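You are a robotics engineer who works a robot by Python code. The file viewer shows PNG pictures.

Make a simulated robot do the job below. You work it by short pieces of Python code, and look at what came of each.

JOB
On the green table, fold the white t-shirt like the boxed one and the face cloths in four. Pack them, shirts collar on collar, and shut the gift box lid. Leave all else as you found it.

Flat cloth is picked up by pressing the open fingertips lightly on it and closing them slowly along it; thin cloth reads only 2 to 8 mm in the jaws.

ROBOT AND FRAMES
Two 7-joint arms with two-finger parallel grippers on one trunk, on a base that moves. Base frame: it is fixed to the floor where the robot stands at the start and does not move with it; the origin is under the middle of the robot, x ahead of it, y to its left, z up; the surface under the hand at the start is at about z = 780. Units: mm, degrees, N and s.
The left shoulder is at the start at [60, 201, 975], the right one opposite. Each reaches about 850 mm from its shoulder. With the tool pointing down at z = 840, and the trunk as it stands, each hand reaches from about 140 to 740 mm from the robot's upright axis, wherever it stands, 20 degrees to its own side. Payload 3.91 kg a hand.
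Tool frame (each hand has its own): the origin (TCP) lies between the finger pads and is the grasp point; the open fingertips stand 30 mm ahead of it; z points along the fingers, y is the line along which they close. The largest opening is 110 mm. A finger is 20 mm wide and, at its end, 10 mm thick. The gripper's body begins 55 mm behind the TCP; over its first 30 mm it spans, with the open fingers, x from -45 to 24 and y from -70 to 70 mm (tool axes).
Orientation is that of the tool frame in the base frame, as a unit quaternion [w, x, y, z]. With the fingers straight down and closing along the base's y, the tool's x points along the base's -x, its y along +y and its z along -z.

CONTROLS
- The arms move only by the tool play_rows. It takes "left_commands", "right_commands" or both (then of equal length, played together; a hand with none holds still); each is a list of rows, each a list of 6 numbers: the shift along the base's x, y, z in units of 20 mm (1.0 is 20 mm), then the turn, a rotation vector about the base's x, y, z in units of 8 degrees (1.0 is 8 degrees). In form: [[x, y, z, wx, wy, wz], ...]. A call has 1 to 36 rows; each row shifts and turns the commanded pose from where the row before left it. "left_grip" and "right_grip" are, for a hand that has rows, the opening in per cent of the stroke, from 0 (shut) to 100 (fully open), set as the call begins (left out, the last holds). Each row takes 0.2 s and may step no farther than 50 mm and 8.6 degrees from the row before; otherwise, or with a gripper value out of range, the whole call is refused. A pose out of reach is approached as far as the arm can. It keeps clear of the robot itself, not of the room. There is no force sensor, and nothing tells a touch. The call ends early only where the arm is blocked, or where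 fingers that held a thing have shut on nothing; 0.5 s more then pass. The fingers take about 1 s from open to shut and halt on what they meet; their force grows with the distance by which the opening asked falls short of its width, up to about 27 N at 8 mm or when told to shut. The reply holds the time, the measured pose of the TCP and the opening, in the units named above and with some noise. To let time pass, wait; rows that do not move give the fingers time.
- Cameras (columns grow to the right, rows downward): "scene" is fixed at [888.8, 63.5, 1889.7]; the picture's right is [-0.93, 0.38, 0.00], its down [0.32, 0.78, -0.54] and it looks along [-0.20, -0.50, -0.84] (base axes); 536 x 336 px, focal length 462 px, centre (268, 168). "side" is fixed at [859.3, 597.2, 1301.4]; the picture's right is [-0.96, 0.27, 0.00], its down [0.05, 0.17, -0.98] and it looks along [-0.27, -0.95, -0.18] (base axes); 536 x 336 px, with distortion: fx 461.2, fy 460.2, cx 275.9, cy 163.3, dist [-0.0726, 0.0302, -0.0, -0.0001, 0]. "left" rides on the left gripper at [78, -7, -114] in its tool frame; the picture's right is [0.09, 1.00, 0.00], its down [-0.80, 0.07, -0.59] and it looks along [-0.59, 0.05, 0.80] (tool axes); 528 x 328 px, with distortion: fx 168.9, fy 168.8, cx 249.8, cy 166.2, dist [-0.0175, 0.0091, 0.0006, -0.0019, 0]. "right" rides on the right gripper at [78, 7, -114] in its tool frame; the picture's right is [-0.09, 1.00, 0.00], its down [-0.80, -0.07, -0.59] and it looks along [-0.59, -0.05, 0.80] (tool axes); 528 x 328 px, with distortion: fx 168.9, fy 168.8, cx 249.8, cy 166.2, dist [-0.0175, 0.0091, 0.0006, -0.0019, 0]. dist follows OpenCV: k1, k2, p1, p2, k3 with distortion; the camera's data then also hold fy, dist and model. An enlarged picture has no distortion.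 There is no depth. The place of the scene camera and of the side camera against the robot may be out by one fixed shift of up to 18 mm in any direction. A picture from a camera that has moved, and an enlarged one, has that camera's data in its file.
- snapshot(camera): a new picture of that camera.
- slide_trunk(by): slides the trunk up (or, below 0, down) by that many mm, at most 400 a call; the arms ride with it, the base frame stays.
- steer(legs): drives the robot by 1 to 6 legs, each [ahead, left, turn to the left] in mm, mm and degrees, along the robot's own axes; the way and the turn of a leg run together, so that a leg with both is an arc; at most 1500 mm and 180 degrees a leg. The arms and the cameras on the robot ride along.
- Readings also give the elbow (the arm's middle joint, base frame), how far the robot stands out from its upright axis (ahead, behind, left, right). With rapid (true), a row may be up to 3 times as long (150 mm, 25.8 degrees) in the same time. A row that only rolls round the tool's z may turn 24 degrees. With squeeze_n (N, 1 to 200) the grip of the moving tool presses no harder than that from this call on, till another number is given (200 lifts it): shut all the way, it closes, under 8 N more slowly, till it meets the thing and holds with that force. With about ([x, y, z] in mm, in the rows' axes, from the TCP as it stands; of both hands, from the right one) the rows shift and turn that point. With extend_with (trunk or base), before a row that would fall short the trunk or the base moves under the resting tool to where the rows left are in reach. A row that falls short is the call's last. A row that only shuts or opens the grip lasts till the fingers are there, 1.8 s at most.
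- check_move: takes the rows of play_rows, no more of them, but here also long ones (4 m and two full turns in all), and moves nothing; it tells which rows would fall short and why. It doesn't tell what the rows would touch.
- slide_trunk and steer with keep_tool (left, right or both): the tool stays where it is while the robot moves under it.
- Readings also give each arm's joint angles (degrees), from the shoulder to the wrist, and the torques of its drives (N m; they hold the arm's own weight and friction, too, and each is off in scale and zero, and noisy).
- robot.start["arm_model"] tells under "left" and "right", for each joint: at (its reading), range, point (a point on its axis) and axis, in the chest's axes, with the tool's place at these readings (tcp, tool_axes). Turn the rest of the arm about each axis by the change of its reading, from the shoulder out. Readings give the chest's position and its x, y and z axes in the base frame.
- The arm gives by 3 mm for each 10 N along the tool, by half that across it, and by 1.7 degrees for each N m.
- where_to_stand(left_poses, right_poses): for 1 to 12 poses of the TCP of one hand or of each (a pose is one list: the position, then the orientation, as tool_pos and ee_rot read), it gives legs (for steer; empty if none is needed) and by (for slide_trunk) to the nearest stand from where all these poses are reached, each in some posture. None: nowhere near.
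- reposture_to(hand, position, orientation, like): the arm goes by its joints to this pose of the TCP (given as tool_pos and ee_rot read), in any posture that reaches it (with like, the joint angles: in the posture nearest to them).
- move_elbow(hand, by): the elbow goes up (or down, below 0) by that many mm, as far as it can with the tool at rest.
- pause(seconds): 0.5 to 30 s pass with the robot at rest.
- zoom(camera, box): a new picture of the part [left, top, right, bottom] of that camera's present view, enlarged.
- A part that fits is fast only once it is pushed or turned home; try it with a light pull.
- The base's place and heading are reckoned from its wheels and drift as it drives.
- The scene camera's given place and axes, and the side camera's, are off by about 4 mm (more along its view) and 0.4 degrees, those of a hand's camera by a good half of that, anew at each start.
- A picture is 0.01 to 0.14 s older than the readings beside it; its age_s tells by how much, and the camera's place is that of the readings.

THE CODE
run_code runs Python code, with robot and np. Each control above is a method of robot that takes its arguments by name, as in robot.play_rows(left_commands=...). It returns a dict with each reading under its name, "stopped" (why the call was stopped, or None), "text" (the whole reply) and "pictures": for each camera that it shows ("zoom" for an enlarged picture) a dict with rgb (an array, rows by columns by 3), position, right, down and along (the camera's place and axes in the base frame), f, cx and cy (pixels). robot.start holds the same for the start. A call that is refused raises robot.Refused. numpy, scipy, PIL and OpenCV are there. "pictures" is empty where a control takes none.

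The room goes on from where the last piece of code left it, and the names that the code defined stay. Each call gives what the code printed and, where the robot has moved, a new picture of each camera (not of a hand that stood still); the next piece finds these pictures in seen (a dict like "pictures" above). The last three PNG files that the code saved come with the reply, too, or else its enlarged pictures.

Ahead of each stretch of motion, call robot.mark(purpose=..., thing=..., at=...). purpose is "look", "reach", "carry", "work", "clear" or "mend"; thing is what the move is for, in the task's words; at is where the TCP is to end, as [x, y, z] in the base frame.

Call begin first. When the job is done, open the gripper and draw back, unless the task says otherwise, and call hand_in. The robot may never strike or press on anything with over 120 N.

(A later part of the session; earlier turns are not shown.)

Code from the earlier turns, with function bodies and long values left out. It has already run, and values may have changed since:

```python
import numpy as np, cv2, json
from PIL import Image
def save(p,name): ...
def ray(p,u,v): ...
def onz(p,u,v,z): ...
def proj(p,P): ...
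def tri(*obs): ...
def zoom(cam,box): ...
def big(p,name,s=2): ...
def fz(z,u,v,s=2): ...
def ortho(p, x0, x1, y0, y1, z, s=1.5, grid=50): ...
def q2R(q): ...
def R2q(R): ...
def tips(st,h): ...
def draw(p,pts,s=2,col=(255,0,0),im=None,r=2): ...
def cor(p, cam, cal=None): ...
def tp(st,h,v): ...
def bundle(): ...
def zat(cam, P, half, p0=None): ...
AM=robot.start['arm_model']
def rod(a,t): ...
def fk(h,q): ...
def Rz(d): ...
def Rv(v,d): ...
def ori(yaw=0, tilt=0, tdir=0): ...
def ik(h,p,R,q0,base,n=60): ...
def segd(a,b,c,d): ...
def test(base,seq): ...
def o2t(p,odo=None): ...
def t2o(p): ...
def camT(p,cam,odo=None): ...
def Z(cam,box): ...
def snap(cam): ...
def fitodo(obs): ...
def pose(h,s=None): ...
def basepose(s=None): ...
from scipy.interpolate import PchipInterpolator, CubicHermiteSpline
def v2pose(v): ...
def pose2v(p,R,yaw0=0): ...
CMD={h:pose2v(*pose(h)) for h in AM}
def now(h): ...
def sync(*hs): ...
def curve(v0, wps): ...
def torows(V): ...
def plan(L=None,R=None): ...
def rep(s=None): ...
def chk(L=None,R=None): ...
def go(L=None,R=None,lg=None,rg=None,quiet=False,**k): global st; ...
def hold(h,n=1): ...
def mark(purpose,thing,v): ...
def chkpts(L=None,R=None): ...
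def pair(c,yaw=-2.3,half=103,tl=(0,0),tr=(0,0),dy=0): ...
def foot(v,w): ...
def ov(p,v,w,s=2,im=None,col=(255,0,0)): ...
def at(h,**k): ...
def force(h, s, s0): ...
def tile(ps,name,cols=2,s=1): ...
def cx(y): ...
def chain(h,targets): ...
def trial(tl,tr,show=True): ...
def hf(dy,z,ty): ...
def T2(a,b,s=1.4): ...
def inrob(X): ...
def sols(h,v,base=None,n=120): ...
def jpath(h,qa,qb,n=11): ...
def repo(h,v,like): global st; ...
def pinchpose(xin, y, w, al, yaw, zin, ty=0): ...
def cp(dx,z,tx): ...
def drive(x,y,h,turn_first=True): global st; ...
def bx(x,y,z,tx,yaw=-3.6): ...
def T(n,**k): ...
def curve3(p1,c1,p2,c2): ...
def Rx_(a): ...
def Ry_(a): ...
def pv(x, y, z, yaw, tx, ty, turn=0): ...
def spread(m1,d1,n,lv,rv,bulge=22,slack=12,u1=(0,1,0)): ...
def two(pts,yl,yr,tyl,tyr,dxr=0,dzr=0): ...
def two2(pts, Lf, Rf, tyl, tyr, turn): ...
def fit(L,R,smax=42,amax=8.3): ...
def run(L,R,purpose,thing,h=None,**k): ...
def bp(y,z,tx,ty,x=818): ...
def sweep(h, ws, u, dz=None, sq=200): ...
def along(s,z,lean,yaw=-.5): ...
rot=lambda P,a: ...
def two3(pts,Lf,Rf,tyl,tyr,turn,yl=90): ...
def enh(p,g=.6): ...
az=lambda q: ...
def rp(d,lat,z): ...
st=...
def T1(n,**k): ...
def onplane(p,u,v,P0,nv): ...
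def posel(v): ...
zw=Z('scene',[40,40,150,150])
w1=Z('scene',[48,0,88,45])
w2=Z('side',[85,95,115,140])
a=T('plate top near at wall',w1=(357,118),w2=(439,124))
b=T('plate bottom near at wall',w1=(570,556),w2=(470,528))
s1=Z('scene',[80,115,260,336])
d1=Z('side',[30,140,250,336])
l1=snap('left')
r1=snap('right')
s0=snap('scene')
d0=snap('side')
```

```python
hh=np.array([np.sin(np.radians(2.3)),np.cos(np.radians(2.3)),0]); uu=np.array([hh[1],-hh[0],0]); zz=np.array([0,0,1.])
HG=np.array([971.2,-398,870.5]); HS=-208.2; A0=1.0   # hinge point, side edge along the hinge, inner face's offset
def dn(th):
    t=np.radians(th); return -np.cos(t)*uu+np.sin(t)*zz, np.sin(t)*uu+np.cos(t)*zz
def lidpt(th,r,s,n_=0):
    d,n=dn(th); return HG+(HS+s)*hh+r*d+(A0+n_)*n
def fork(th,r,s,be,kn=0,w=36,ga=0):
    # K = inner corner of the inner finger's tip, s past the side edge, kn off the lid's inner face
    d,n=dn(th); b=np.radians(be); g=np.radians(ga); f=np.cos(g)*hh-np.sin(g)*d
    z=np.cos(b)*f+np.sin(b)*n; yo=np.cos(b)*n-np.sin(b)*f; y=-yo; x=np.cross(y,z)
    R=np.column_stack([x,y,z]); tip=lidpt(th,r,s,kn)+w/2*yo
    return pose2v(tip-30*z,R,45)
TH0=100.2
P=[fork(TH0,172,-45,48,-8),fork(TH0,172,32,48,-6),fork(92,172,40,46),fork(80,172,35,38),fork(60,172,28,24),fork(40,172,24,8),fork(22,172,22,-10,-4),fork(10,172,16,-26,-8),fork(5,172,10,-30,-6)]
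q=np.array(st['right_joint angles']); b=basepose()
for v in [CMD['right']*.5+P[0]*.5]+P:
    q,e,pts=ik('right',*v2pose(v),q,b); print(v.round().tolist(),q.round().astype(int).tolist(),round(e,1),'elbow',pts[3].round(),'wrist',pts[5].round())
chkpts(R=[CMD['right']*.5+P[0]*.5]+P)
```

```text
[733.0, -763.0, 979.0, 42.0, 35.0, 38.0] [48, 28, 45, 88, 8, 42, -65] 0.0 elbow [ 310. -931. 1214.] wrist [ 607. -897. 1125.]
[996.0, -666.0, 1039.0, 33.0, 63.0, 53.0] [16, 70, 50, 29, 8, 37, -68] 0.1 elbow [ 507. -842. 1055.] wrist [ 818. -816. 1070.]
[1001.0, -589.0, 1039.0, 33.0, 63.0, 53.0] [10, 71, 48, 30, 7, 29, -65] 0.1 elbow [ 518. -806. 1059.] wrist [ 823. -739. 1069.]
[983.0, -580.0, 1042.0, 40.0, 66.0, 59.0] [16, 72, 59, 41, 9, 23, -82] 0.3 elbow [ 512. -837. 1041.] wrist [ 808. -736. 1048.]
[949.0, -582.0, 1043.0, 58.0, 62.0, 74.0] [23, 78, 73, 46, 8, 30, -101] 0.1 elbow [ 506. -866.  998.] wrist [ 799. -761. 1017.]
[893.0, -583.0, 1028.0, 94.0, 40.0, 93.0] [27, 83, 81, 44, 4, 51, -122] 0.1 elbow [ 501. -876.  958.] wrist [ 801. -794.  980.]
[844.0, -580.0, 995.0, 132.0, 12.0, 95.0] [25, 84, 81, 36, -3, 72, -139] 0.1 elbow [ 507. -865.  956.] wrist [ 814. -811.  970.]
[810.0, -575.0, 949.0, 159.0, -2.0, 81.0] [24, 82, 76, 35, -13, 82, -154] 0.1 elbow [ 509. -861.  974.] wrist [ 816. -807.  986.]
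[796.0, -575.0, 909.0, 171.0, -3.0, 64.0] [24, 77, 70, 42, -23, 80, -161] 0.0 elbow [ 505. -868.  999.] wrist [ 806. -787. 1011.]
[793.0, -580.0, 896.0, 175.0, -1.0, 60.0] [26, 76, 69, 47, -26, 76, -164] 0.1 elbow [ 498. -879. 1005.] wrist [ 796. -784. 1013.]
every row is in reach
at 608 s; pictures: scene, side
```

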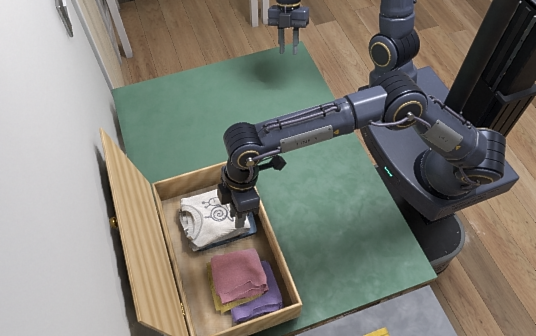

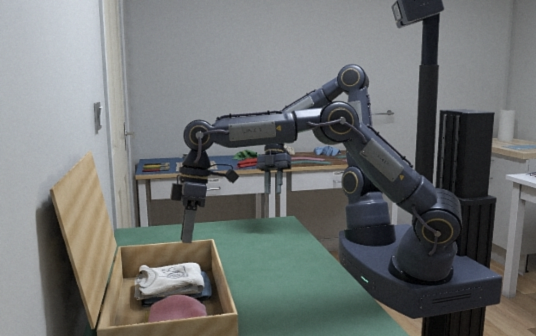

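```python
pre=fork(TH0,172,-25,48,-10)
mid=CMD['right']*.45+pre*.55; mid[1]-=15; mid[2]+=10
L=[(12,pv(530,-270,950,0,4,0)),(17,pv(530,-270,950,0,4,0))]
R=[(8,mid),(17,pre)]
ok=run(L,R,'reach','gift box lid',rg=36)
r1=snap('right'); s1=Z('scene',[60,100,200,220]); d1=Z('side',[50,135,190,265])
def ovl(p,th,s=2,name=None):
    im=cv2.resize(p['rgb'],None,fx=s,fy=s,interpolation=cv2.INTER_CUBIC)
    for n_,c in((0,(255,0,0)),(6,(0,0,255))):
        Q=[lidpt(th,r,0,n_) for r in np.linspace(4,261,30)]+[lidpt(th,261,s_,n_) for s_ in np.linspace(0,420,30)]
        for u in (proj(p,np.array(Q))+.5)*s-.5:
            if abs(u).max()<5000: cv2.circle(im,tuple(np.round(u).astype(int)),1,c,-1)
    im=ov(p,now('right'),st['right_width'],s,im,(0,255,0))
    if name: Image.fromarray(im).save(name)
    return im
ovl(r1,TH0,3,'a.png'); ovl(s1,TH0,2,'b.png'); ovl(d1,TH0,2,'c.png')
```

```text
left_commands 19 max step 31.1 1.1
right_commands 19 max step 39.1 4.6
every row is in reach
l tip [530.4, -269.5, 950.4, 0.1, 4.1, 0.0] off [0.4, 0.5, 0.4] w 21.8 q [-55, 5, -52, 110, -18, 65, 10] tq [-2.98, -1.23, 1.45, -6.12]
r tip [992.8, -645.3, 1040.2, 33.5, 63.2, 53.4] off [-1.9, 0.4, 1.0] w 36.0 q [16, 68, 49, 35, 10, 32, -69] tq [-9.81, -23.7, 4.95, -3.15]
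t 612.8 chest z 974.2 stopped None
at 613 s; pictures: scene, right, left, side, a.png, b.png, c.png
```

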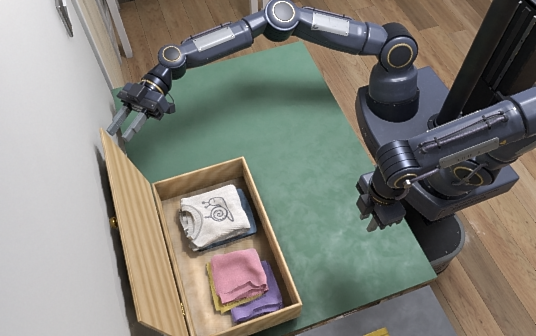

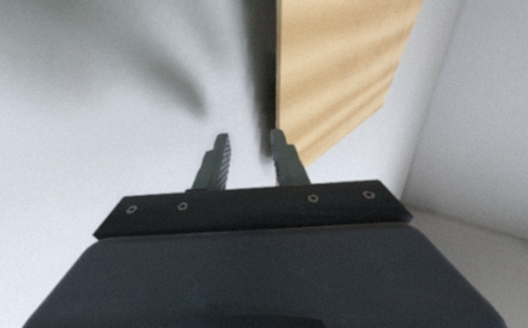

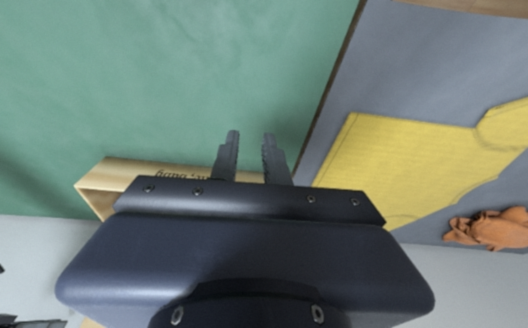

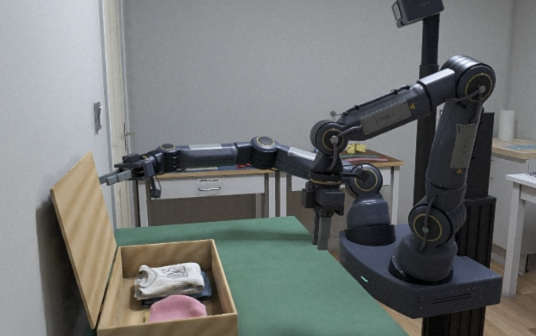

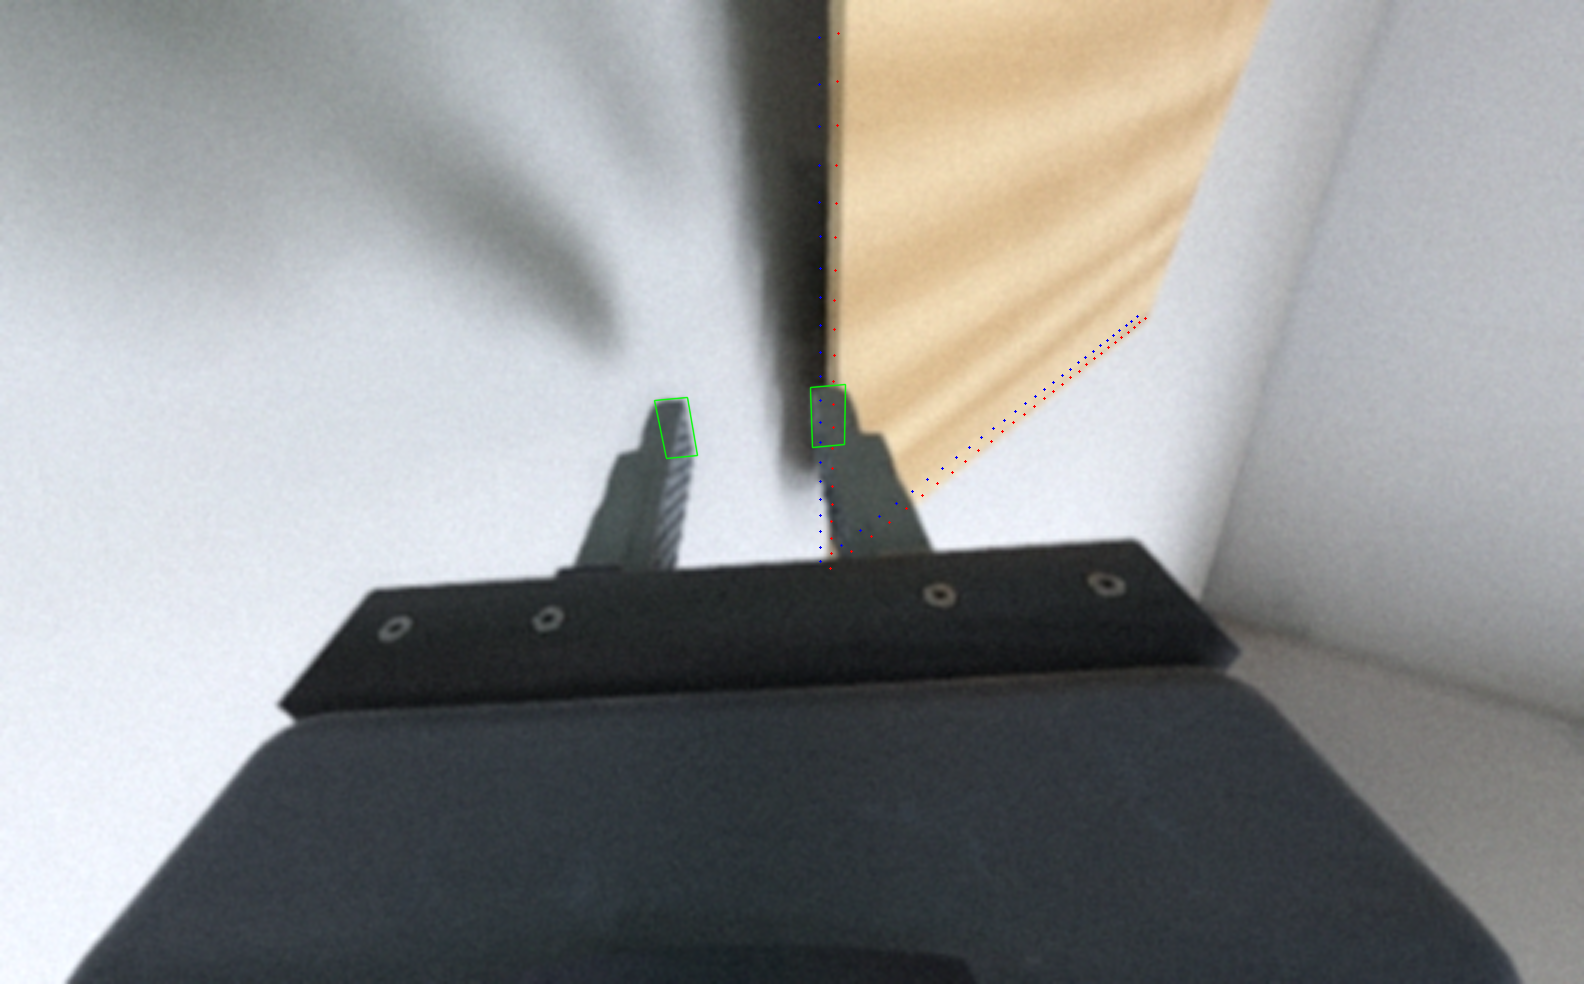

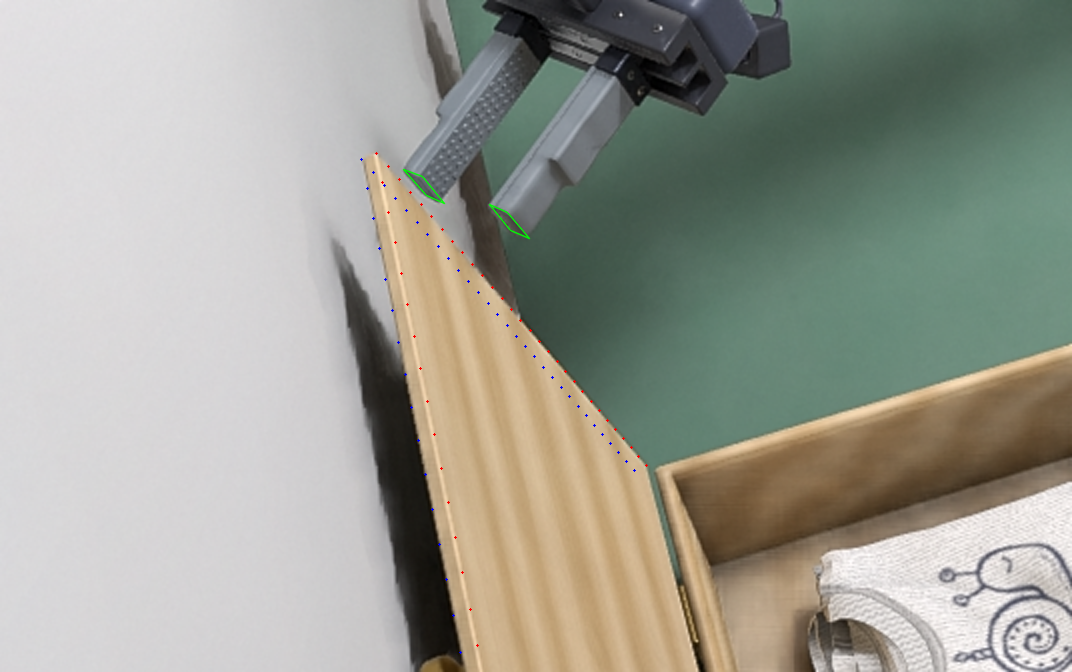

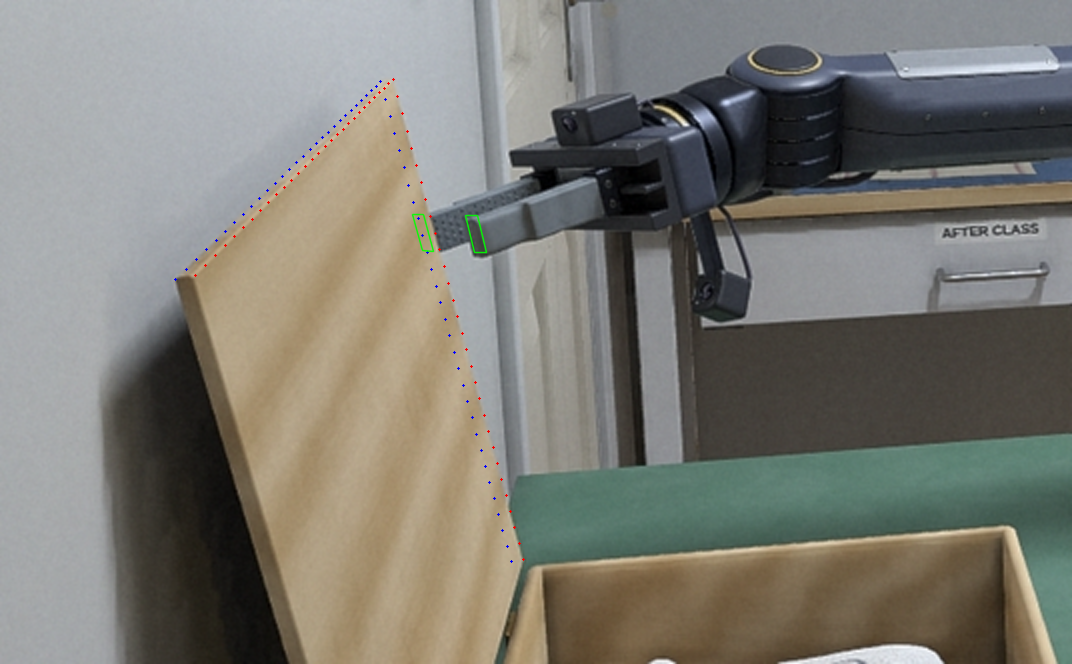

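```python
HS=-207.0; A0=0.3
def arc(keys,first=True):
    K=np.array(keys,float); Tt=K[:,0]; V=K[:,1:]
    D=PchipInterpolator(Tt,V,axis=0).derivative()(Tt); D[0]=.5*(V[1]-V[0])/(Tt[1]-Tt[0]); D[-1]=.3*(V[-1]-V[-2])/(Tt[-1]-Tt[-2])
    Pm=CubicHermiteSpline(Tt,V,D,axis=0)(np.arange(int(Tt[-1])+1))
    W=np.array([fork(*p) for p in Pm]); W[0]=CMD['right']; return W
W=arc([(0,TH0,172,-26,48,-9.5),(3,TH0,172,14,48,-6),(5,TH0,172,33,48,-5),(7,97.5,172,38,47,-2),(11,87,172,38,42,0),(15,70,172,32,31,0)])
c=chk(None,W)
if 'every row' in c['text']:
    mark('work','gift box lid',W[-1]); s_0=st; go(None,W)
    r1=snap('right'); s1=Z('scene',[70,100,250,280]); d1=Z('side',[50,135,250,336])
    ovl(r1,70,3,'a.png'); ovl(s1,70,2,'b.png'); ovl(d1,70,2,'c.png')
```

```text
right_commands 15 max step 15.4 6.3
every row is in reach
l tip [530.4, -269.5, 950.4, 0.1, 4.1, -0.1] off [0.4, 0.5, 0.4] w 21.8 q [-55, 5, -52, 110, -18, 65, 10] tq [-2.98, -1.16, 1.44, -6.15]
r tip [917.6, -580.4, 1038.1, 75.7, 52.9, 85.6] off [-2.2, -0.1, 0.6] w 36.4 q [27, 81, 78, 49, 7, 39, -114] tq [-10.22, -22.38, 6.51, 0.43]
t 616.3 chest z 974.2 stopped None
at 616 s; pictures: scene, right, side, a.png, b.png, c.png
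```

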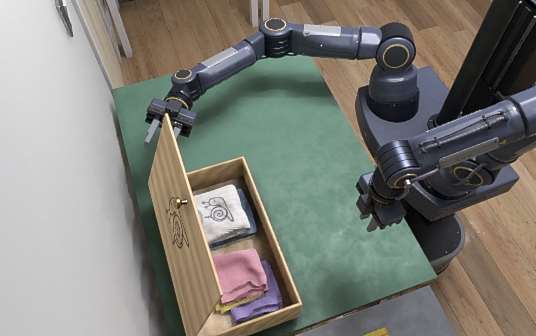

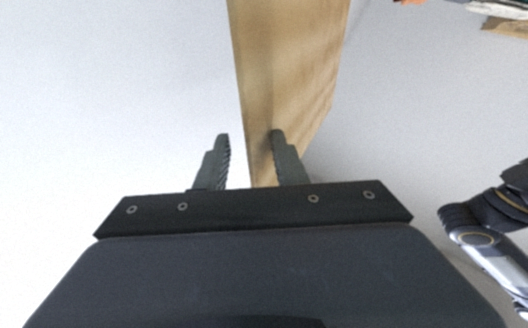

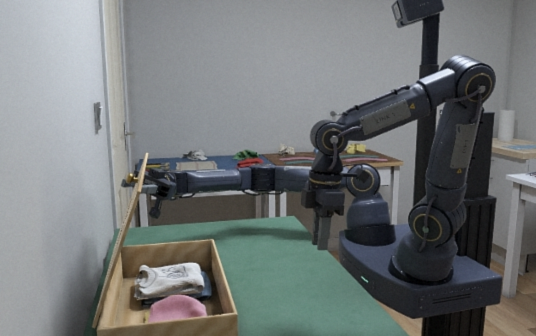

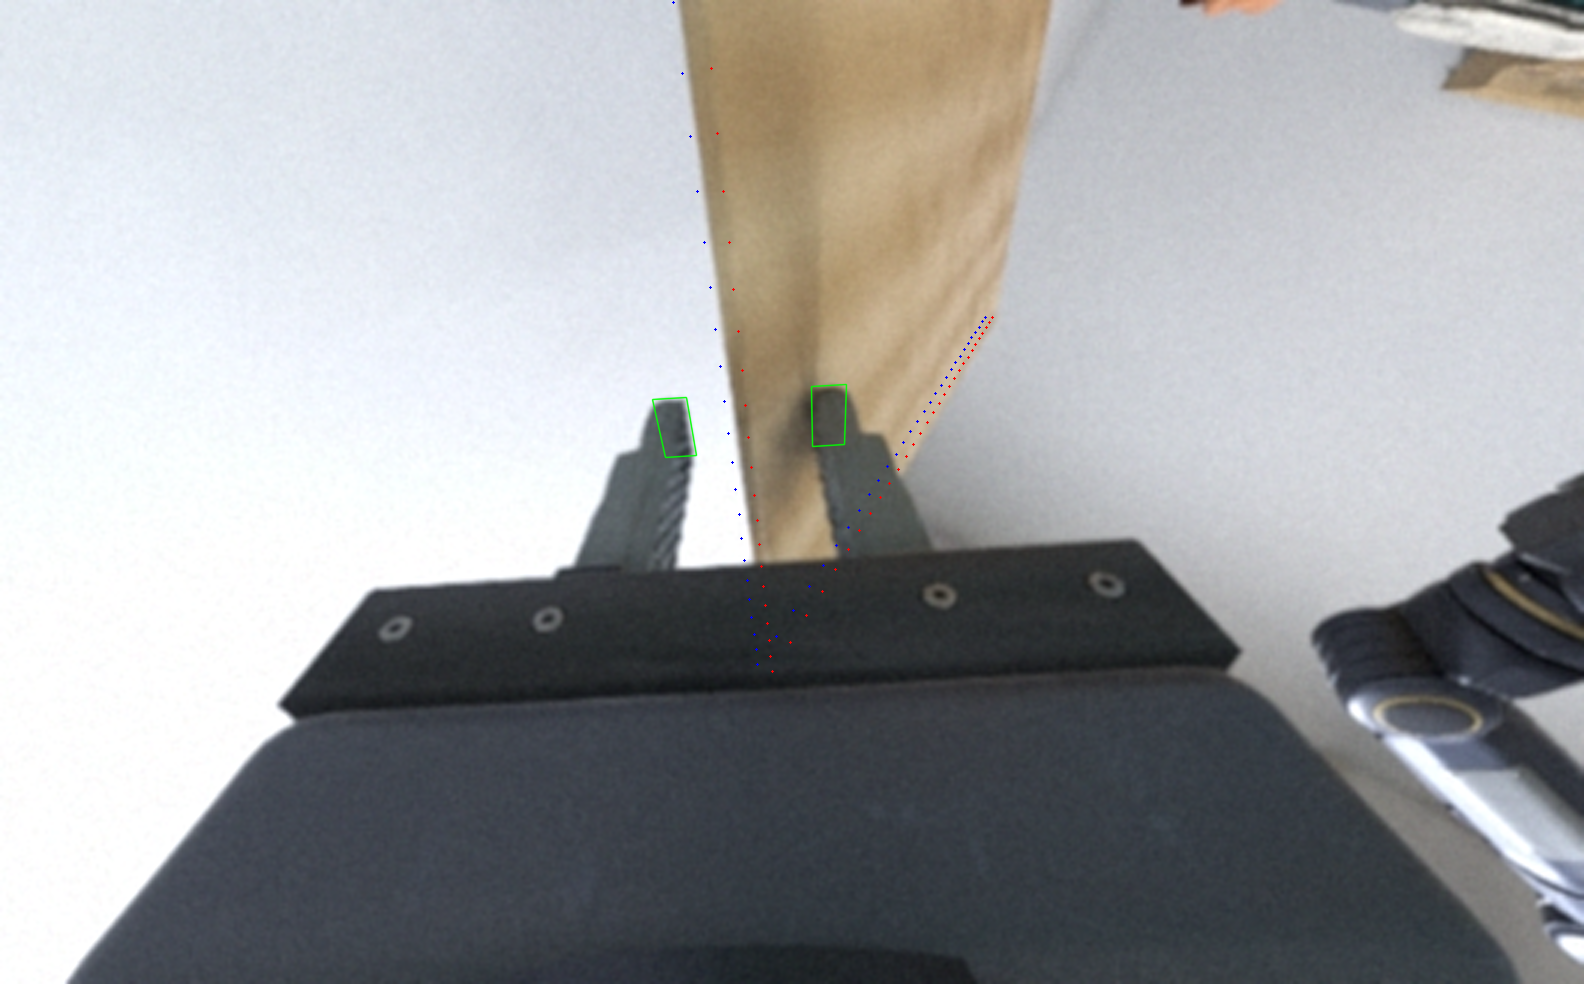

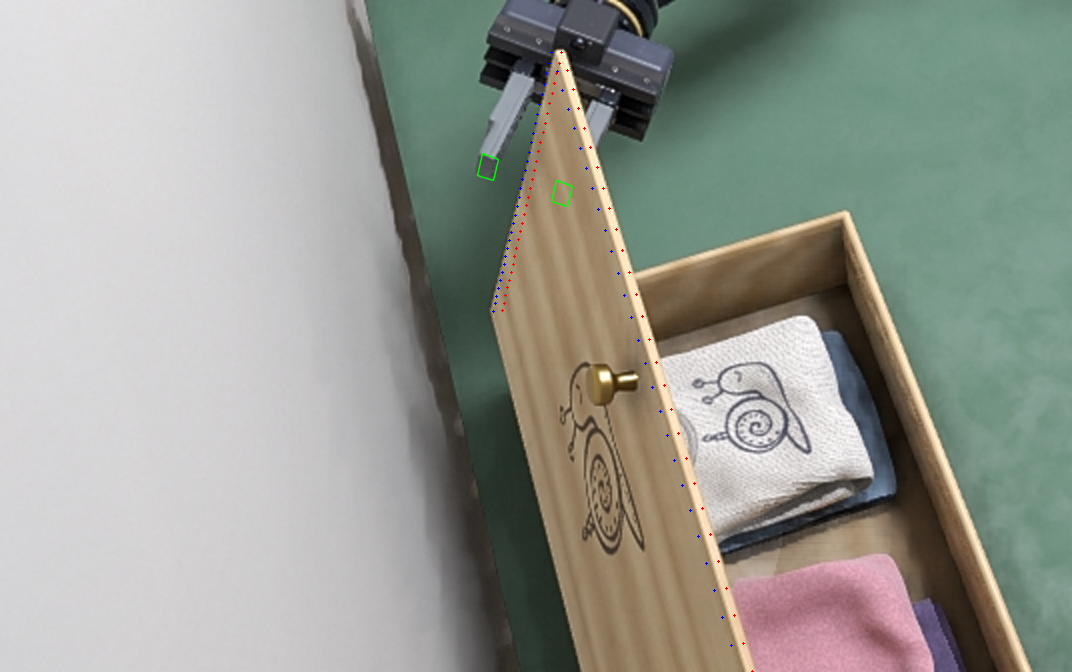

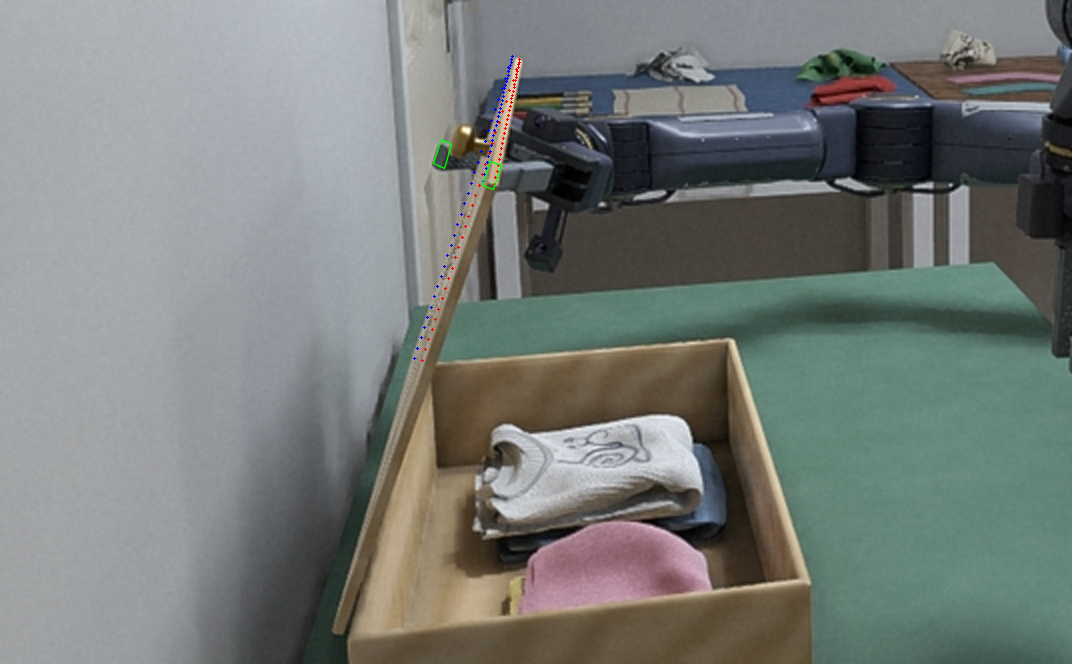

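```python
tn=lambda s,b:-s*np.tan(np.radians(max(0,-b)))
W=arc([(0,70,172,32,31,0),(3,60,172,28,24,0),(8,40,172,24,8,0),(13,22,172,21,-10,tn(21,-10)),(19,7.5,172,15,-27,tn(15,-27))])
c=chk(None,W)
def lowest(v,w=36):
    return [F[:,2].min().round(1) for F in foot(v,w)]
print([lowest(v) for v in W[-4:]])
if 'every row' in c['text']:
    mark('work','gift box lid',W[-1]); go(None,W)
    r1=snap('right'); s1=Z('scene',[140,110,280,250]); d1=Z('side',[90,190,250,336])
    ovl(r1,7.5,3,'a.png'); ovl(s1,7.5,2,'b.png'); ovl(d1,7.5,2,'c.png')
```

```text
right_commands 19 max step 10.5 5.3
every row is in reach
[[np.float64(934.5), np.float64(892.5)], [np.float64(926.5), np.float64(885.0)], [np.float64(920.1), np.float64(879.1)], [np.float64(916.2), np.float64(875.5)]]
l tip [530.6, -269.6, 950.5, 0.1, 4.1, 0.0] off [0.6, 0.4, 0.5] w 21.8 q [-55, 5, -52, 110, -18, 65, 10] tq [-2.92, -1.13, 1.4, -5.9]
r tip [792.6, -574.7, 902.6, 173.4, -1.8, 63.3] off [-1.9, 0.1, 1.1] w 36.7 q [26, 76, 71, 47, -24, 76, -162] tq [-10.65, -22.96, 7.03, -0.17]
t 620.5 chest z 974.4 stopped None
at 620 s; pictures: scene, right, side, a.png, b.png, c.png
```

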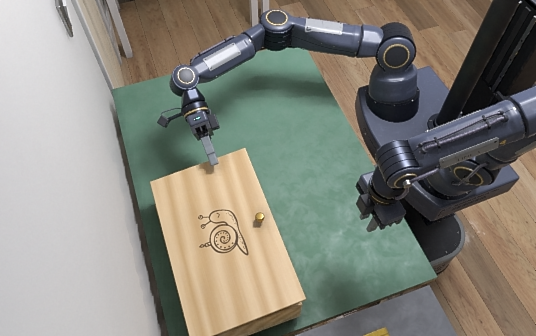

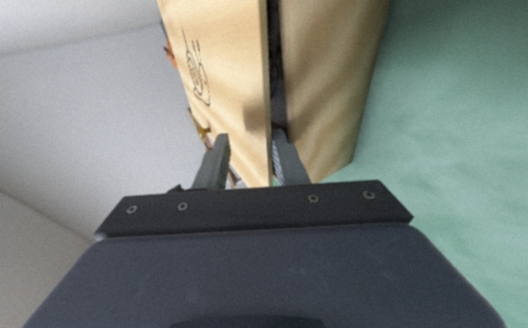

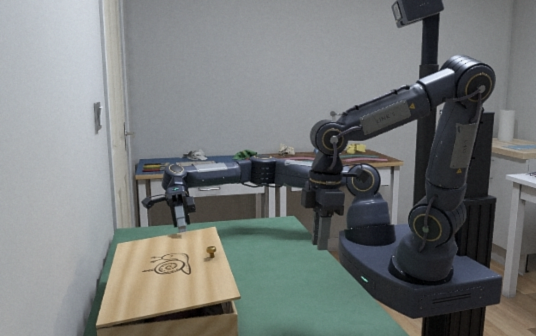

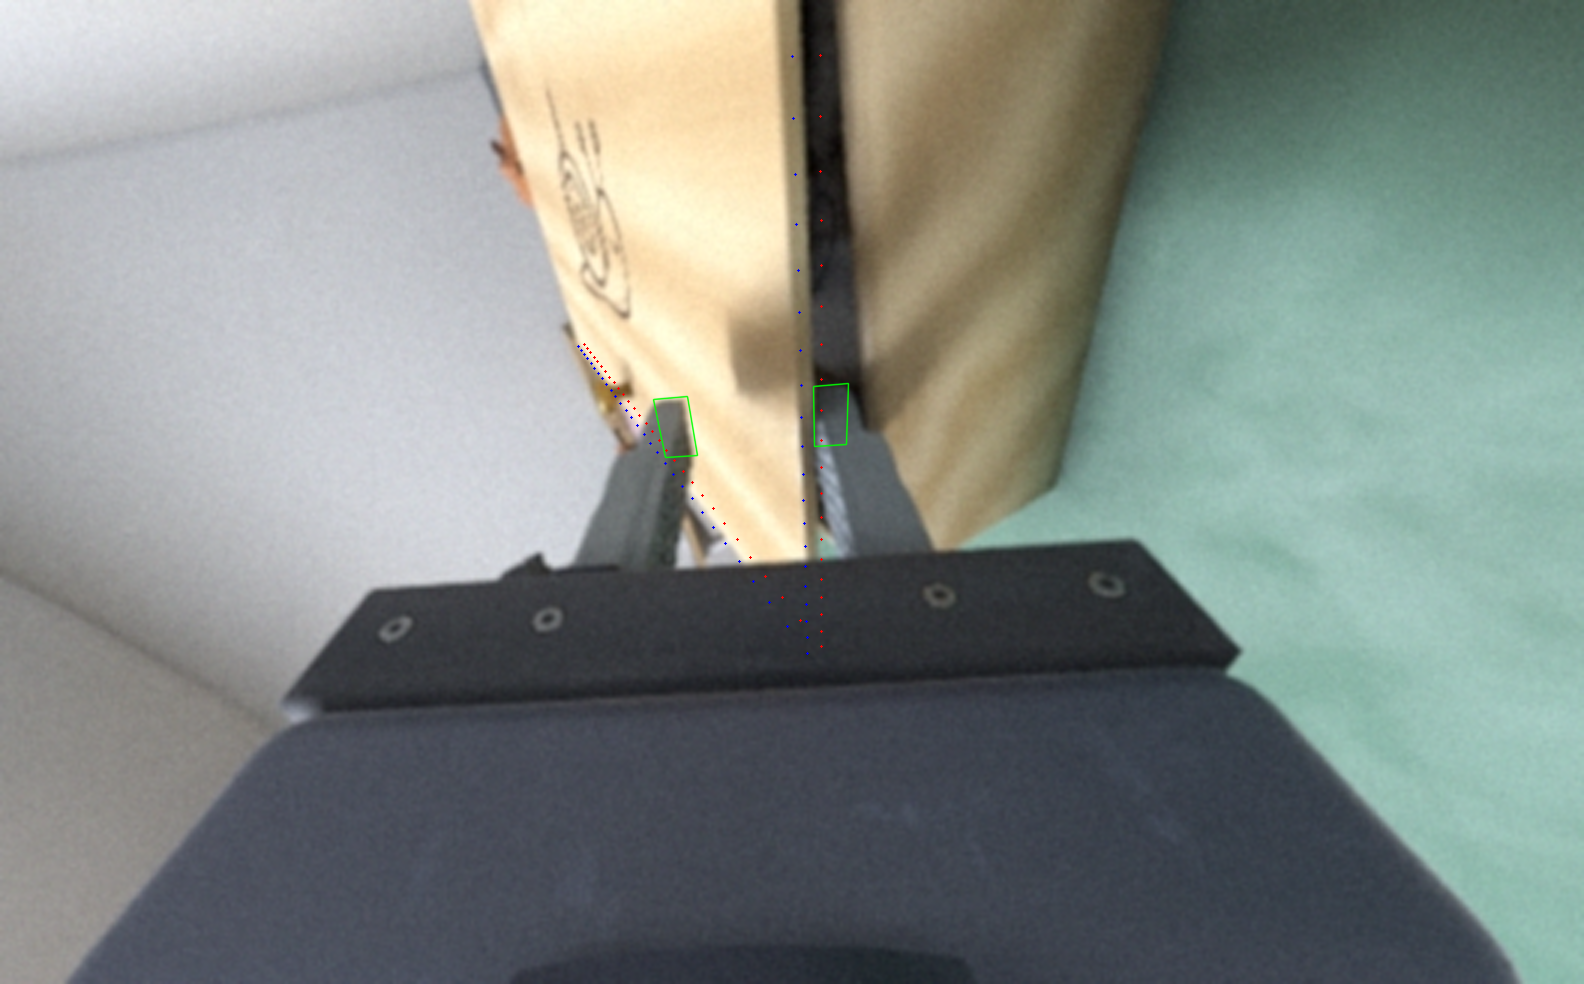

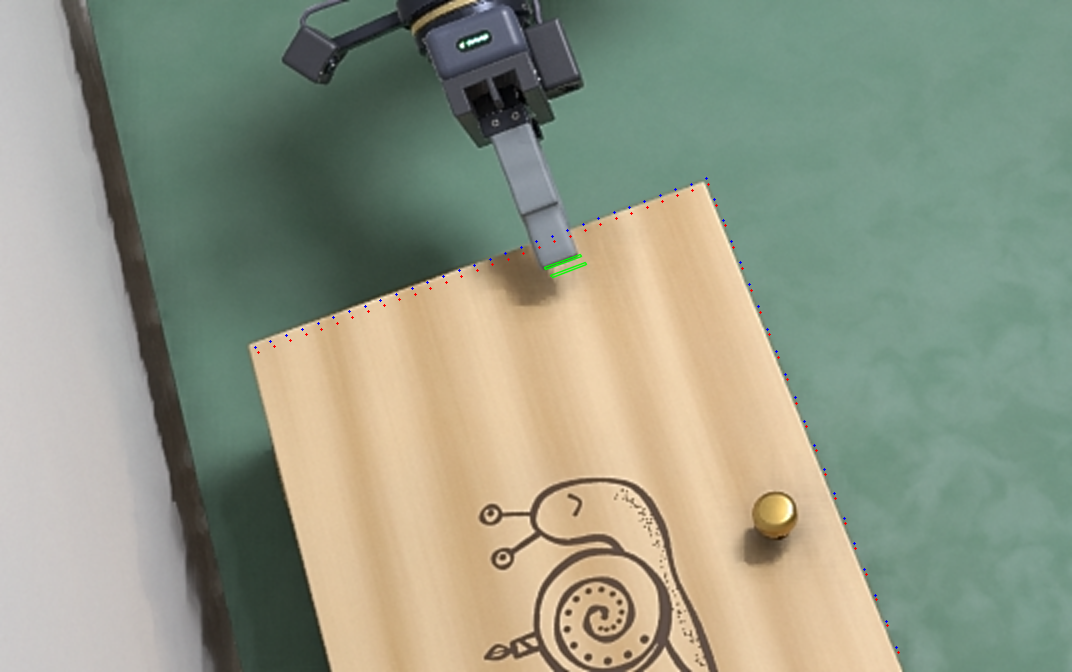

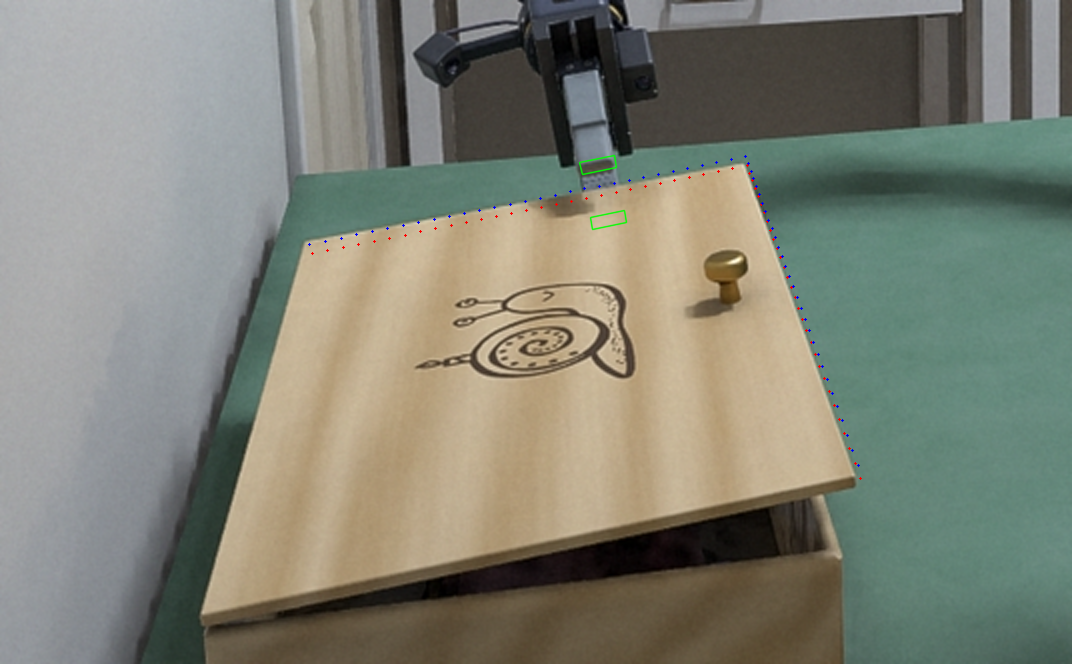

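```python
def loc(P): q=np.array(P)-HG; return np.array([q@uu,q@hh-HS,P[2]]).round(1)
for uv in [(838,5),(850,200),(862,375)]:
    u,v=[(a+.5)/3*2-.5 for a in uv]
    print('rim',loc(onz(*fz(r1,u,v),869)), 'on side face', loc(onplane(r1,u,v,HG+HS*hh,hh)))
for uv in [(800,5),(810,370),(817,550)]:
    u,v=[(a+.5)/3*2-.5 for a in uv]
    print('lid lower edge on side face', loc(onplane(r1,u,v,HG+HS*hh,hh)))
for uv in [(1175,5),(1100,300),(1058,480)]:
    u,v=[(a+.5)/3*2-.5 for a in uv]
    print('box foot', loc(onz(*fz(r1,u,v),780)))
for F in foot(now('right'),36.5): print([loc(p).tolist() for p in F])
rz=Z('right',[230,70,330,190]); big(rz,'a.png',2)
```

```text
rim [-84.9  13.  869. ] on side face [-85.8   0.  878.3]
rim [-119.4   13.4  869. ] on side face [-116.3   -0.   878.6]
rim [-165.9   13.4  869. ] on side face [-157.4   -0.   878.6]
lid lower edge on side face [-84.8  -0.  886. ]
lid lower edge on side face [-149.8    0.   893.7]
lid lower edge on side face [-209.8    0.   899.9]
box foot [-99.3   1.4 780. ]
box foot [-170.4    2.3  780. ]
box foot [-247.4    2.1  780. ]
[[-179.2, 31.5, 920.1], [-159.4, 31.5, 917.5], [-158.3, 36.1, 926.3], [-178.1, 36.0, 928.9]]
[[-183.3, 14.9, 887.8], [-163.5, 15.0, 885.2], [-164.6, 10.5, 876.4], [-184.4, 10.4, 878.9]]
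at 620 s; pictures: a.png
```

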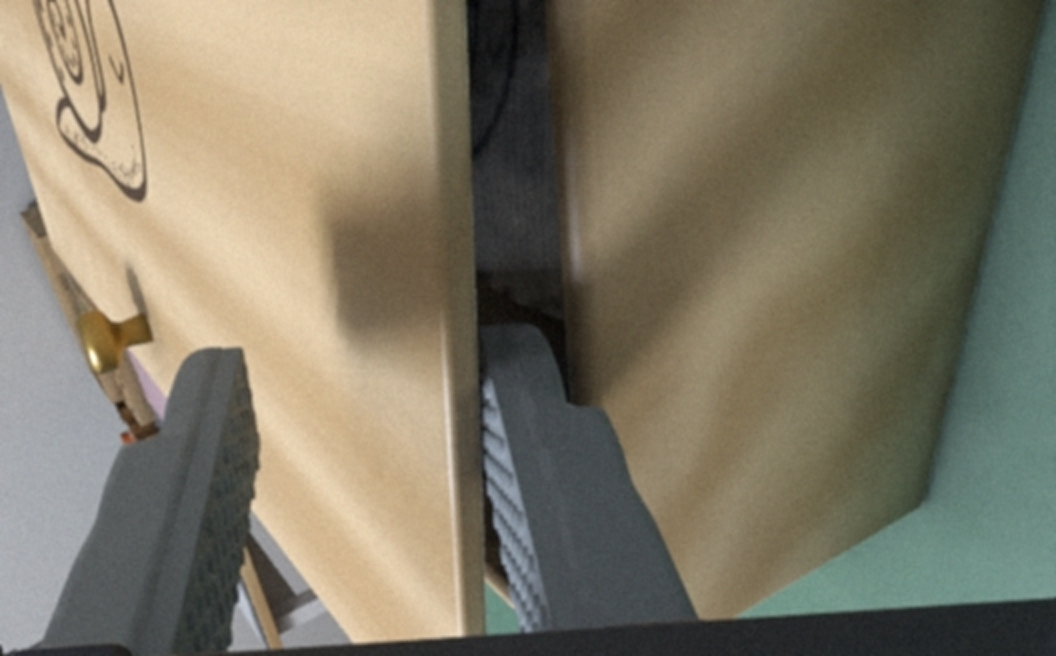

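```python
def kn_for(th,s,kz): return (kz-lidpt(th,172,s)[2])/np.cos(np.radians(th))
ks=[(0,7.5,15,-27,None),(2,6.3,10.5,-29,882),(4,5.5,6.5,-31,879.3),(6,5,3,-32,874.5),(8,5,-1,-32,869.5),(11,5,-22,-32,872)]
W=arc([(k,th,172,s,b,tn(15,-27) if z is None else kn_for(th,s,z)) for k,th,s,b,z in ks])
for v in W: 
    F=foot(v,36.5)[1]; print(loc(F[1]).tolist(),loc(F[2]).tolist())
c=chk(None,W)
if 'every row' in c['text']:
    mark('work','gift box lid',W[-1]); go(None,W)
    r1=snap('right'); s1=Z('scene',[130,120,330,336]); d1=Z('side',[80,200,260,336]); rz=Z('right',[200,20,400,200])
    big(rz,'a.png',2); big(s1,'b.png',2); big(d1,'c.png',2)
```

```text
[-161.6, 14.9, 884.1] [-162.8, 10.3, 875.3]
[-161.7, 12.9, 882.6] [-162.8, 8.2, 873.8]
[-161.9, 10.4, 880.7] [-162.8, 5.5, 872.0]
[-161.9, 8.3, 879.3] [-162.8, 3.3, 870.7]
[-162.0, 6.4, 878.1] [-162.8, 1.2, 869.6]
[-162.2, 4.6, 876.0] [-162.9, -0.6, 867.5]
[-162.4, 2.9, 873.4] [-163.1, -2.4, 865.0]
[-162.6, 1.2, 870.4] [-163.4, -4.1, 862.0]
[-162.8, -1.1, 868.4] [-163.5, -6.4, 860.0]
[-162.7, -7.4, 869.0] [-163.5, -12.7, 860.6]
[-162.6, -16.4, 870.2] [-163.4, -21.7, 861.7]
[-162.6, -22.1, 870.9] [-163.3, -27.4, 862.5]
right_commands 11 max step 9.1 1.3
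every row is in reach
l tip [530.0, -268.6, 950.1, 0.1, 4.1, -0.1] off [-0.0, 1.4, 0.1] w 21.8 q [-54, 5, -52, 110, -18, 64, 9] tq [-3.29, -2.08, 1.43, -6.23]
r tip [788.1, -602.7, 897.5, 176.1, -1.3, 60.0] off [-3.3, 7.7, 10.3] w 32.6 q [28, 75, 70, 48, -26, 78, -166] tq [2.77, -16.01, -1.94, -2.34]
t 623.0 chest z 974.5 stopped None
at 623 s; pictures: scene, right, side, a.png, b.png, c.png
```

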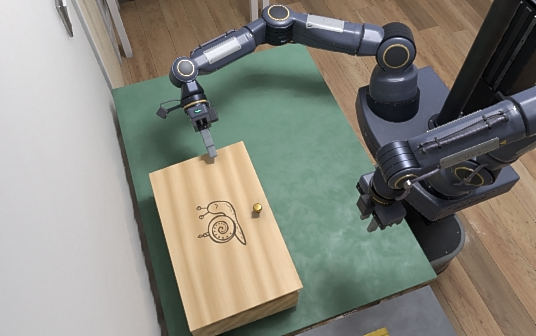

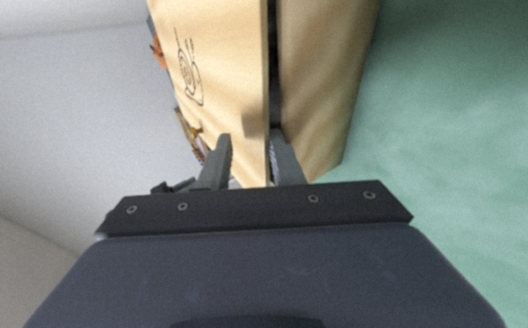

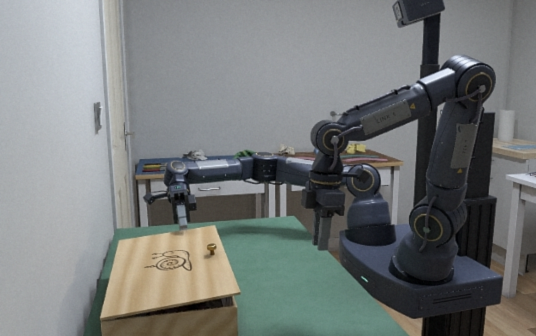

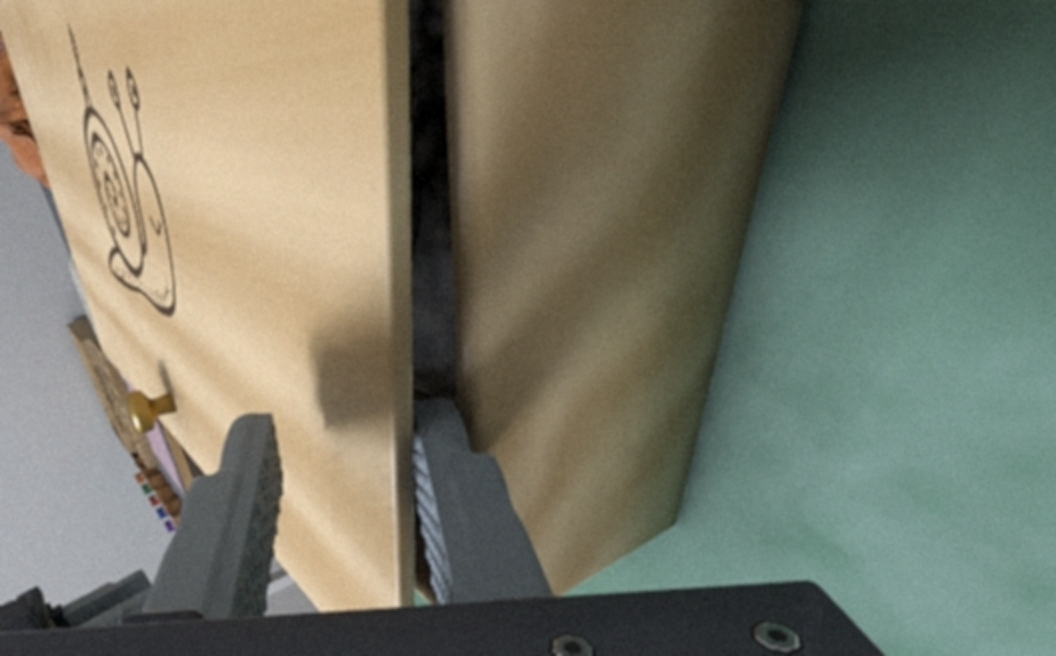

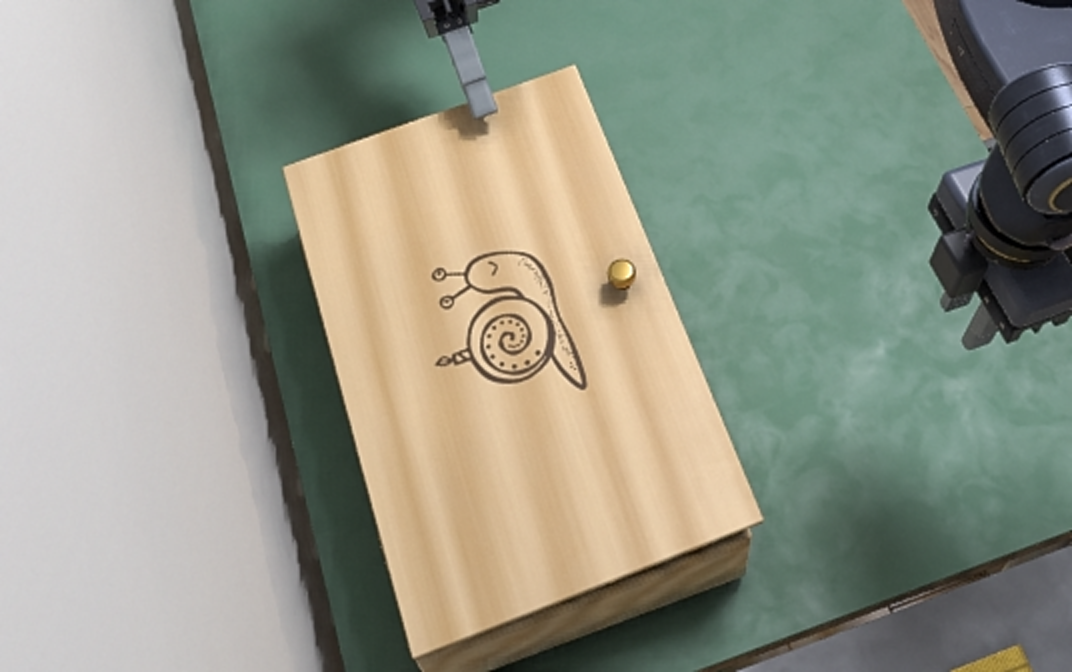

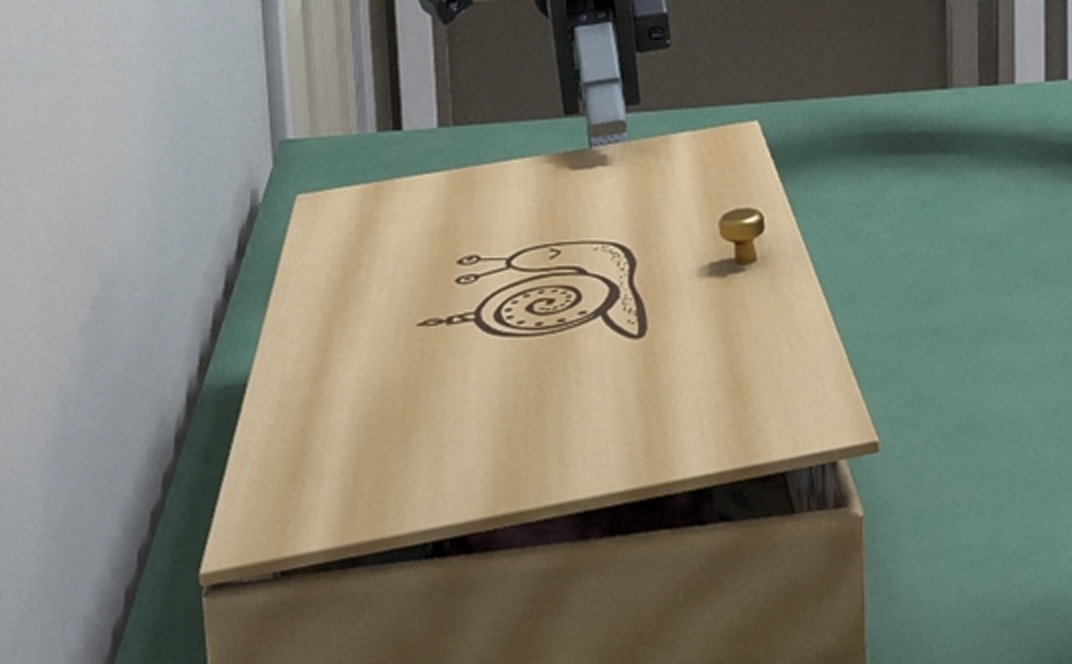

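```python
s_p=st
s2=Z('scene',[130,120,330,336]); d2=Z('side',[80,200,260,336])
s1=s2; d1=d2
A=T('far rear',s1=(284,167),d1=(297,196)); B_=T('far front',s1=(575,65),d1=(757,121)); C_=T('near front top',s1=(762,520),d1=(877,442)); D_=T('near rear top',s1=(415,657),d1=(200,573)); E_=T('box near front rim',s1=(751,535),d1=(862,513)); Kb=T('knob top',s1=(622,271),d1=(741,216))
for P_ in (A,B_,C_,D_,E_,Kb): print(loc(P_))
for F in foot(now('right'),32.6): print([loc(p).tolist() for p in F])
s_ref={'right_joint torques':[-10.65,-22.96,7.03,-0.17]+list(st['right_joint torques'][4:])}
print(st['right_joint torques'])
b=basepose();t,R_,pts,ax=fk('right',st['right_joint angles']);J=np.cross(ax,t+30*R_[:,2]-pts)/1000
dq=np.array(st['right_joint torques'][:4])-np.array([-10.65,-22.96,7.03,-0.17]); print('force',np.linalg.lstsq(J[:4],-dq,rcond=None)[0].round(1))
s3=Z('scene',[240,265,320,336]); big(s3,'a.png',2)
l1=snap('left'); big(l1,'b.png',2)
```

```text
far rear [959.0, -632.0, 878.0] [0.3, 0.3]
far front [703.0, -623.0, 901.0] [0.1, 0.1]
near front top [718.0, -204.0, 900.0] [0.0, 0.0]
near rear top [974.0, -212.0, 879.0] [0.8, 0.8]
box near front rim [724.0, -205.0, 870.0] [0.1, 0.1]
knob top [742.0, -413.0, 922.0] [0.3, 0.3]
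[ -2.4 -27.7 877.5]
[-258.8  -28.8  900.6]
[-260.8  391.   900. ]
[ -5.1 393.4 878.7]
[-254.5  389.8  869.5]
[-228.7  182.3  922. ]
[[-183.8, 3.1, 912.3], [-163.8, 3.4, 910.8], [-163.2, 8.5, 919.4], [-183.2, 8.1, 921.0]]
[[-185.7, -13.3, 884.2], [-165.8, -13.0, 882.7], [-166.4, -18.0, 874.0], [-186.3, -18.3, 875.6]]
[2.77, -16.01, -1.94, -2.34, -4.32, 0.63, 0.12]
force [ 5.6 16.6 20.7]
at 623 s; pictures: a.png, b.png
```

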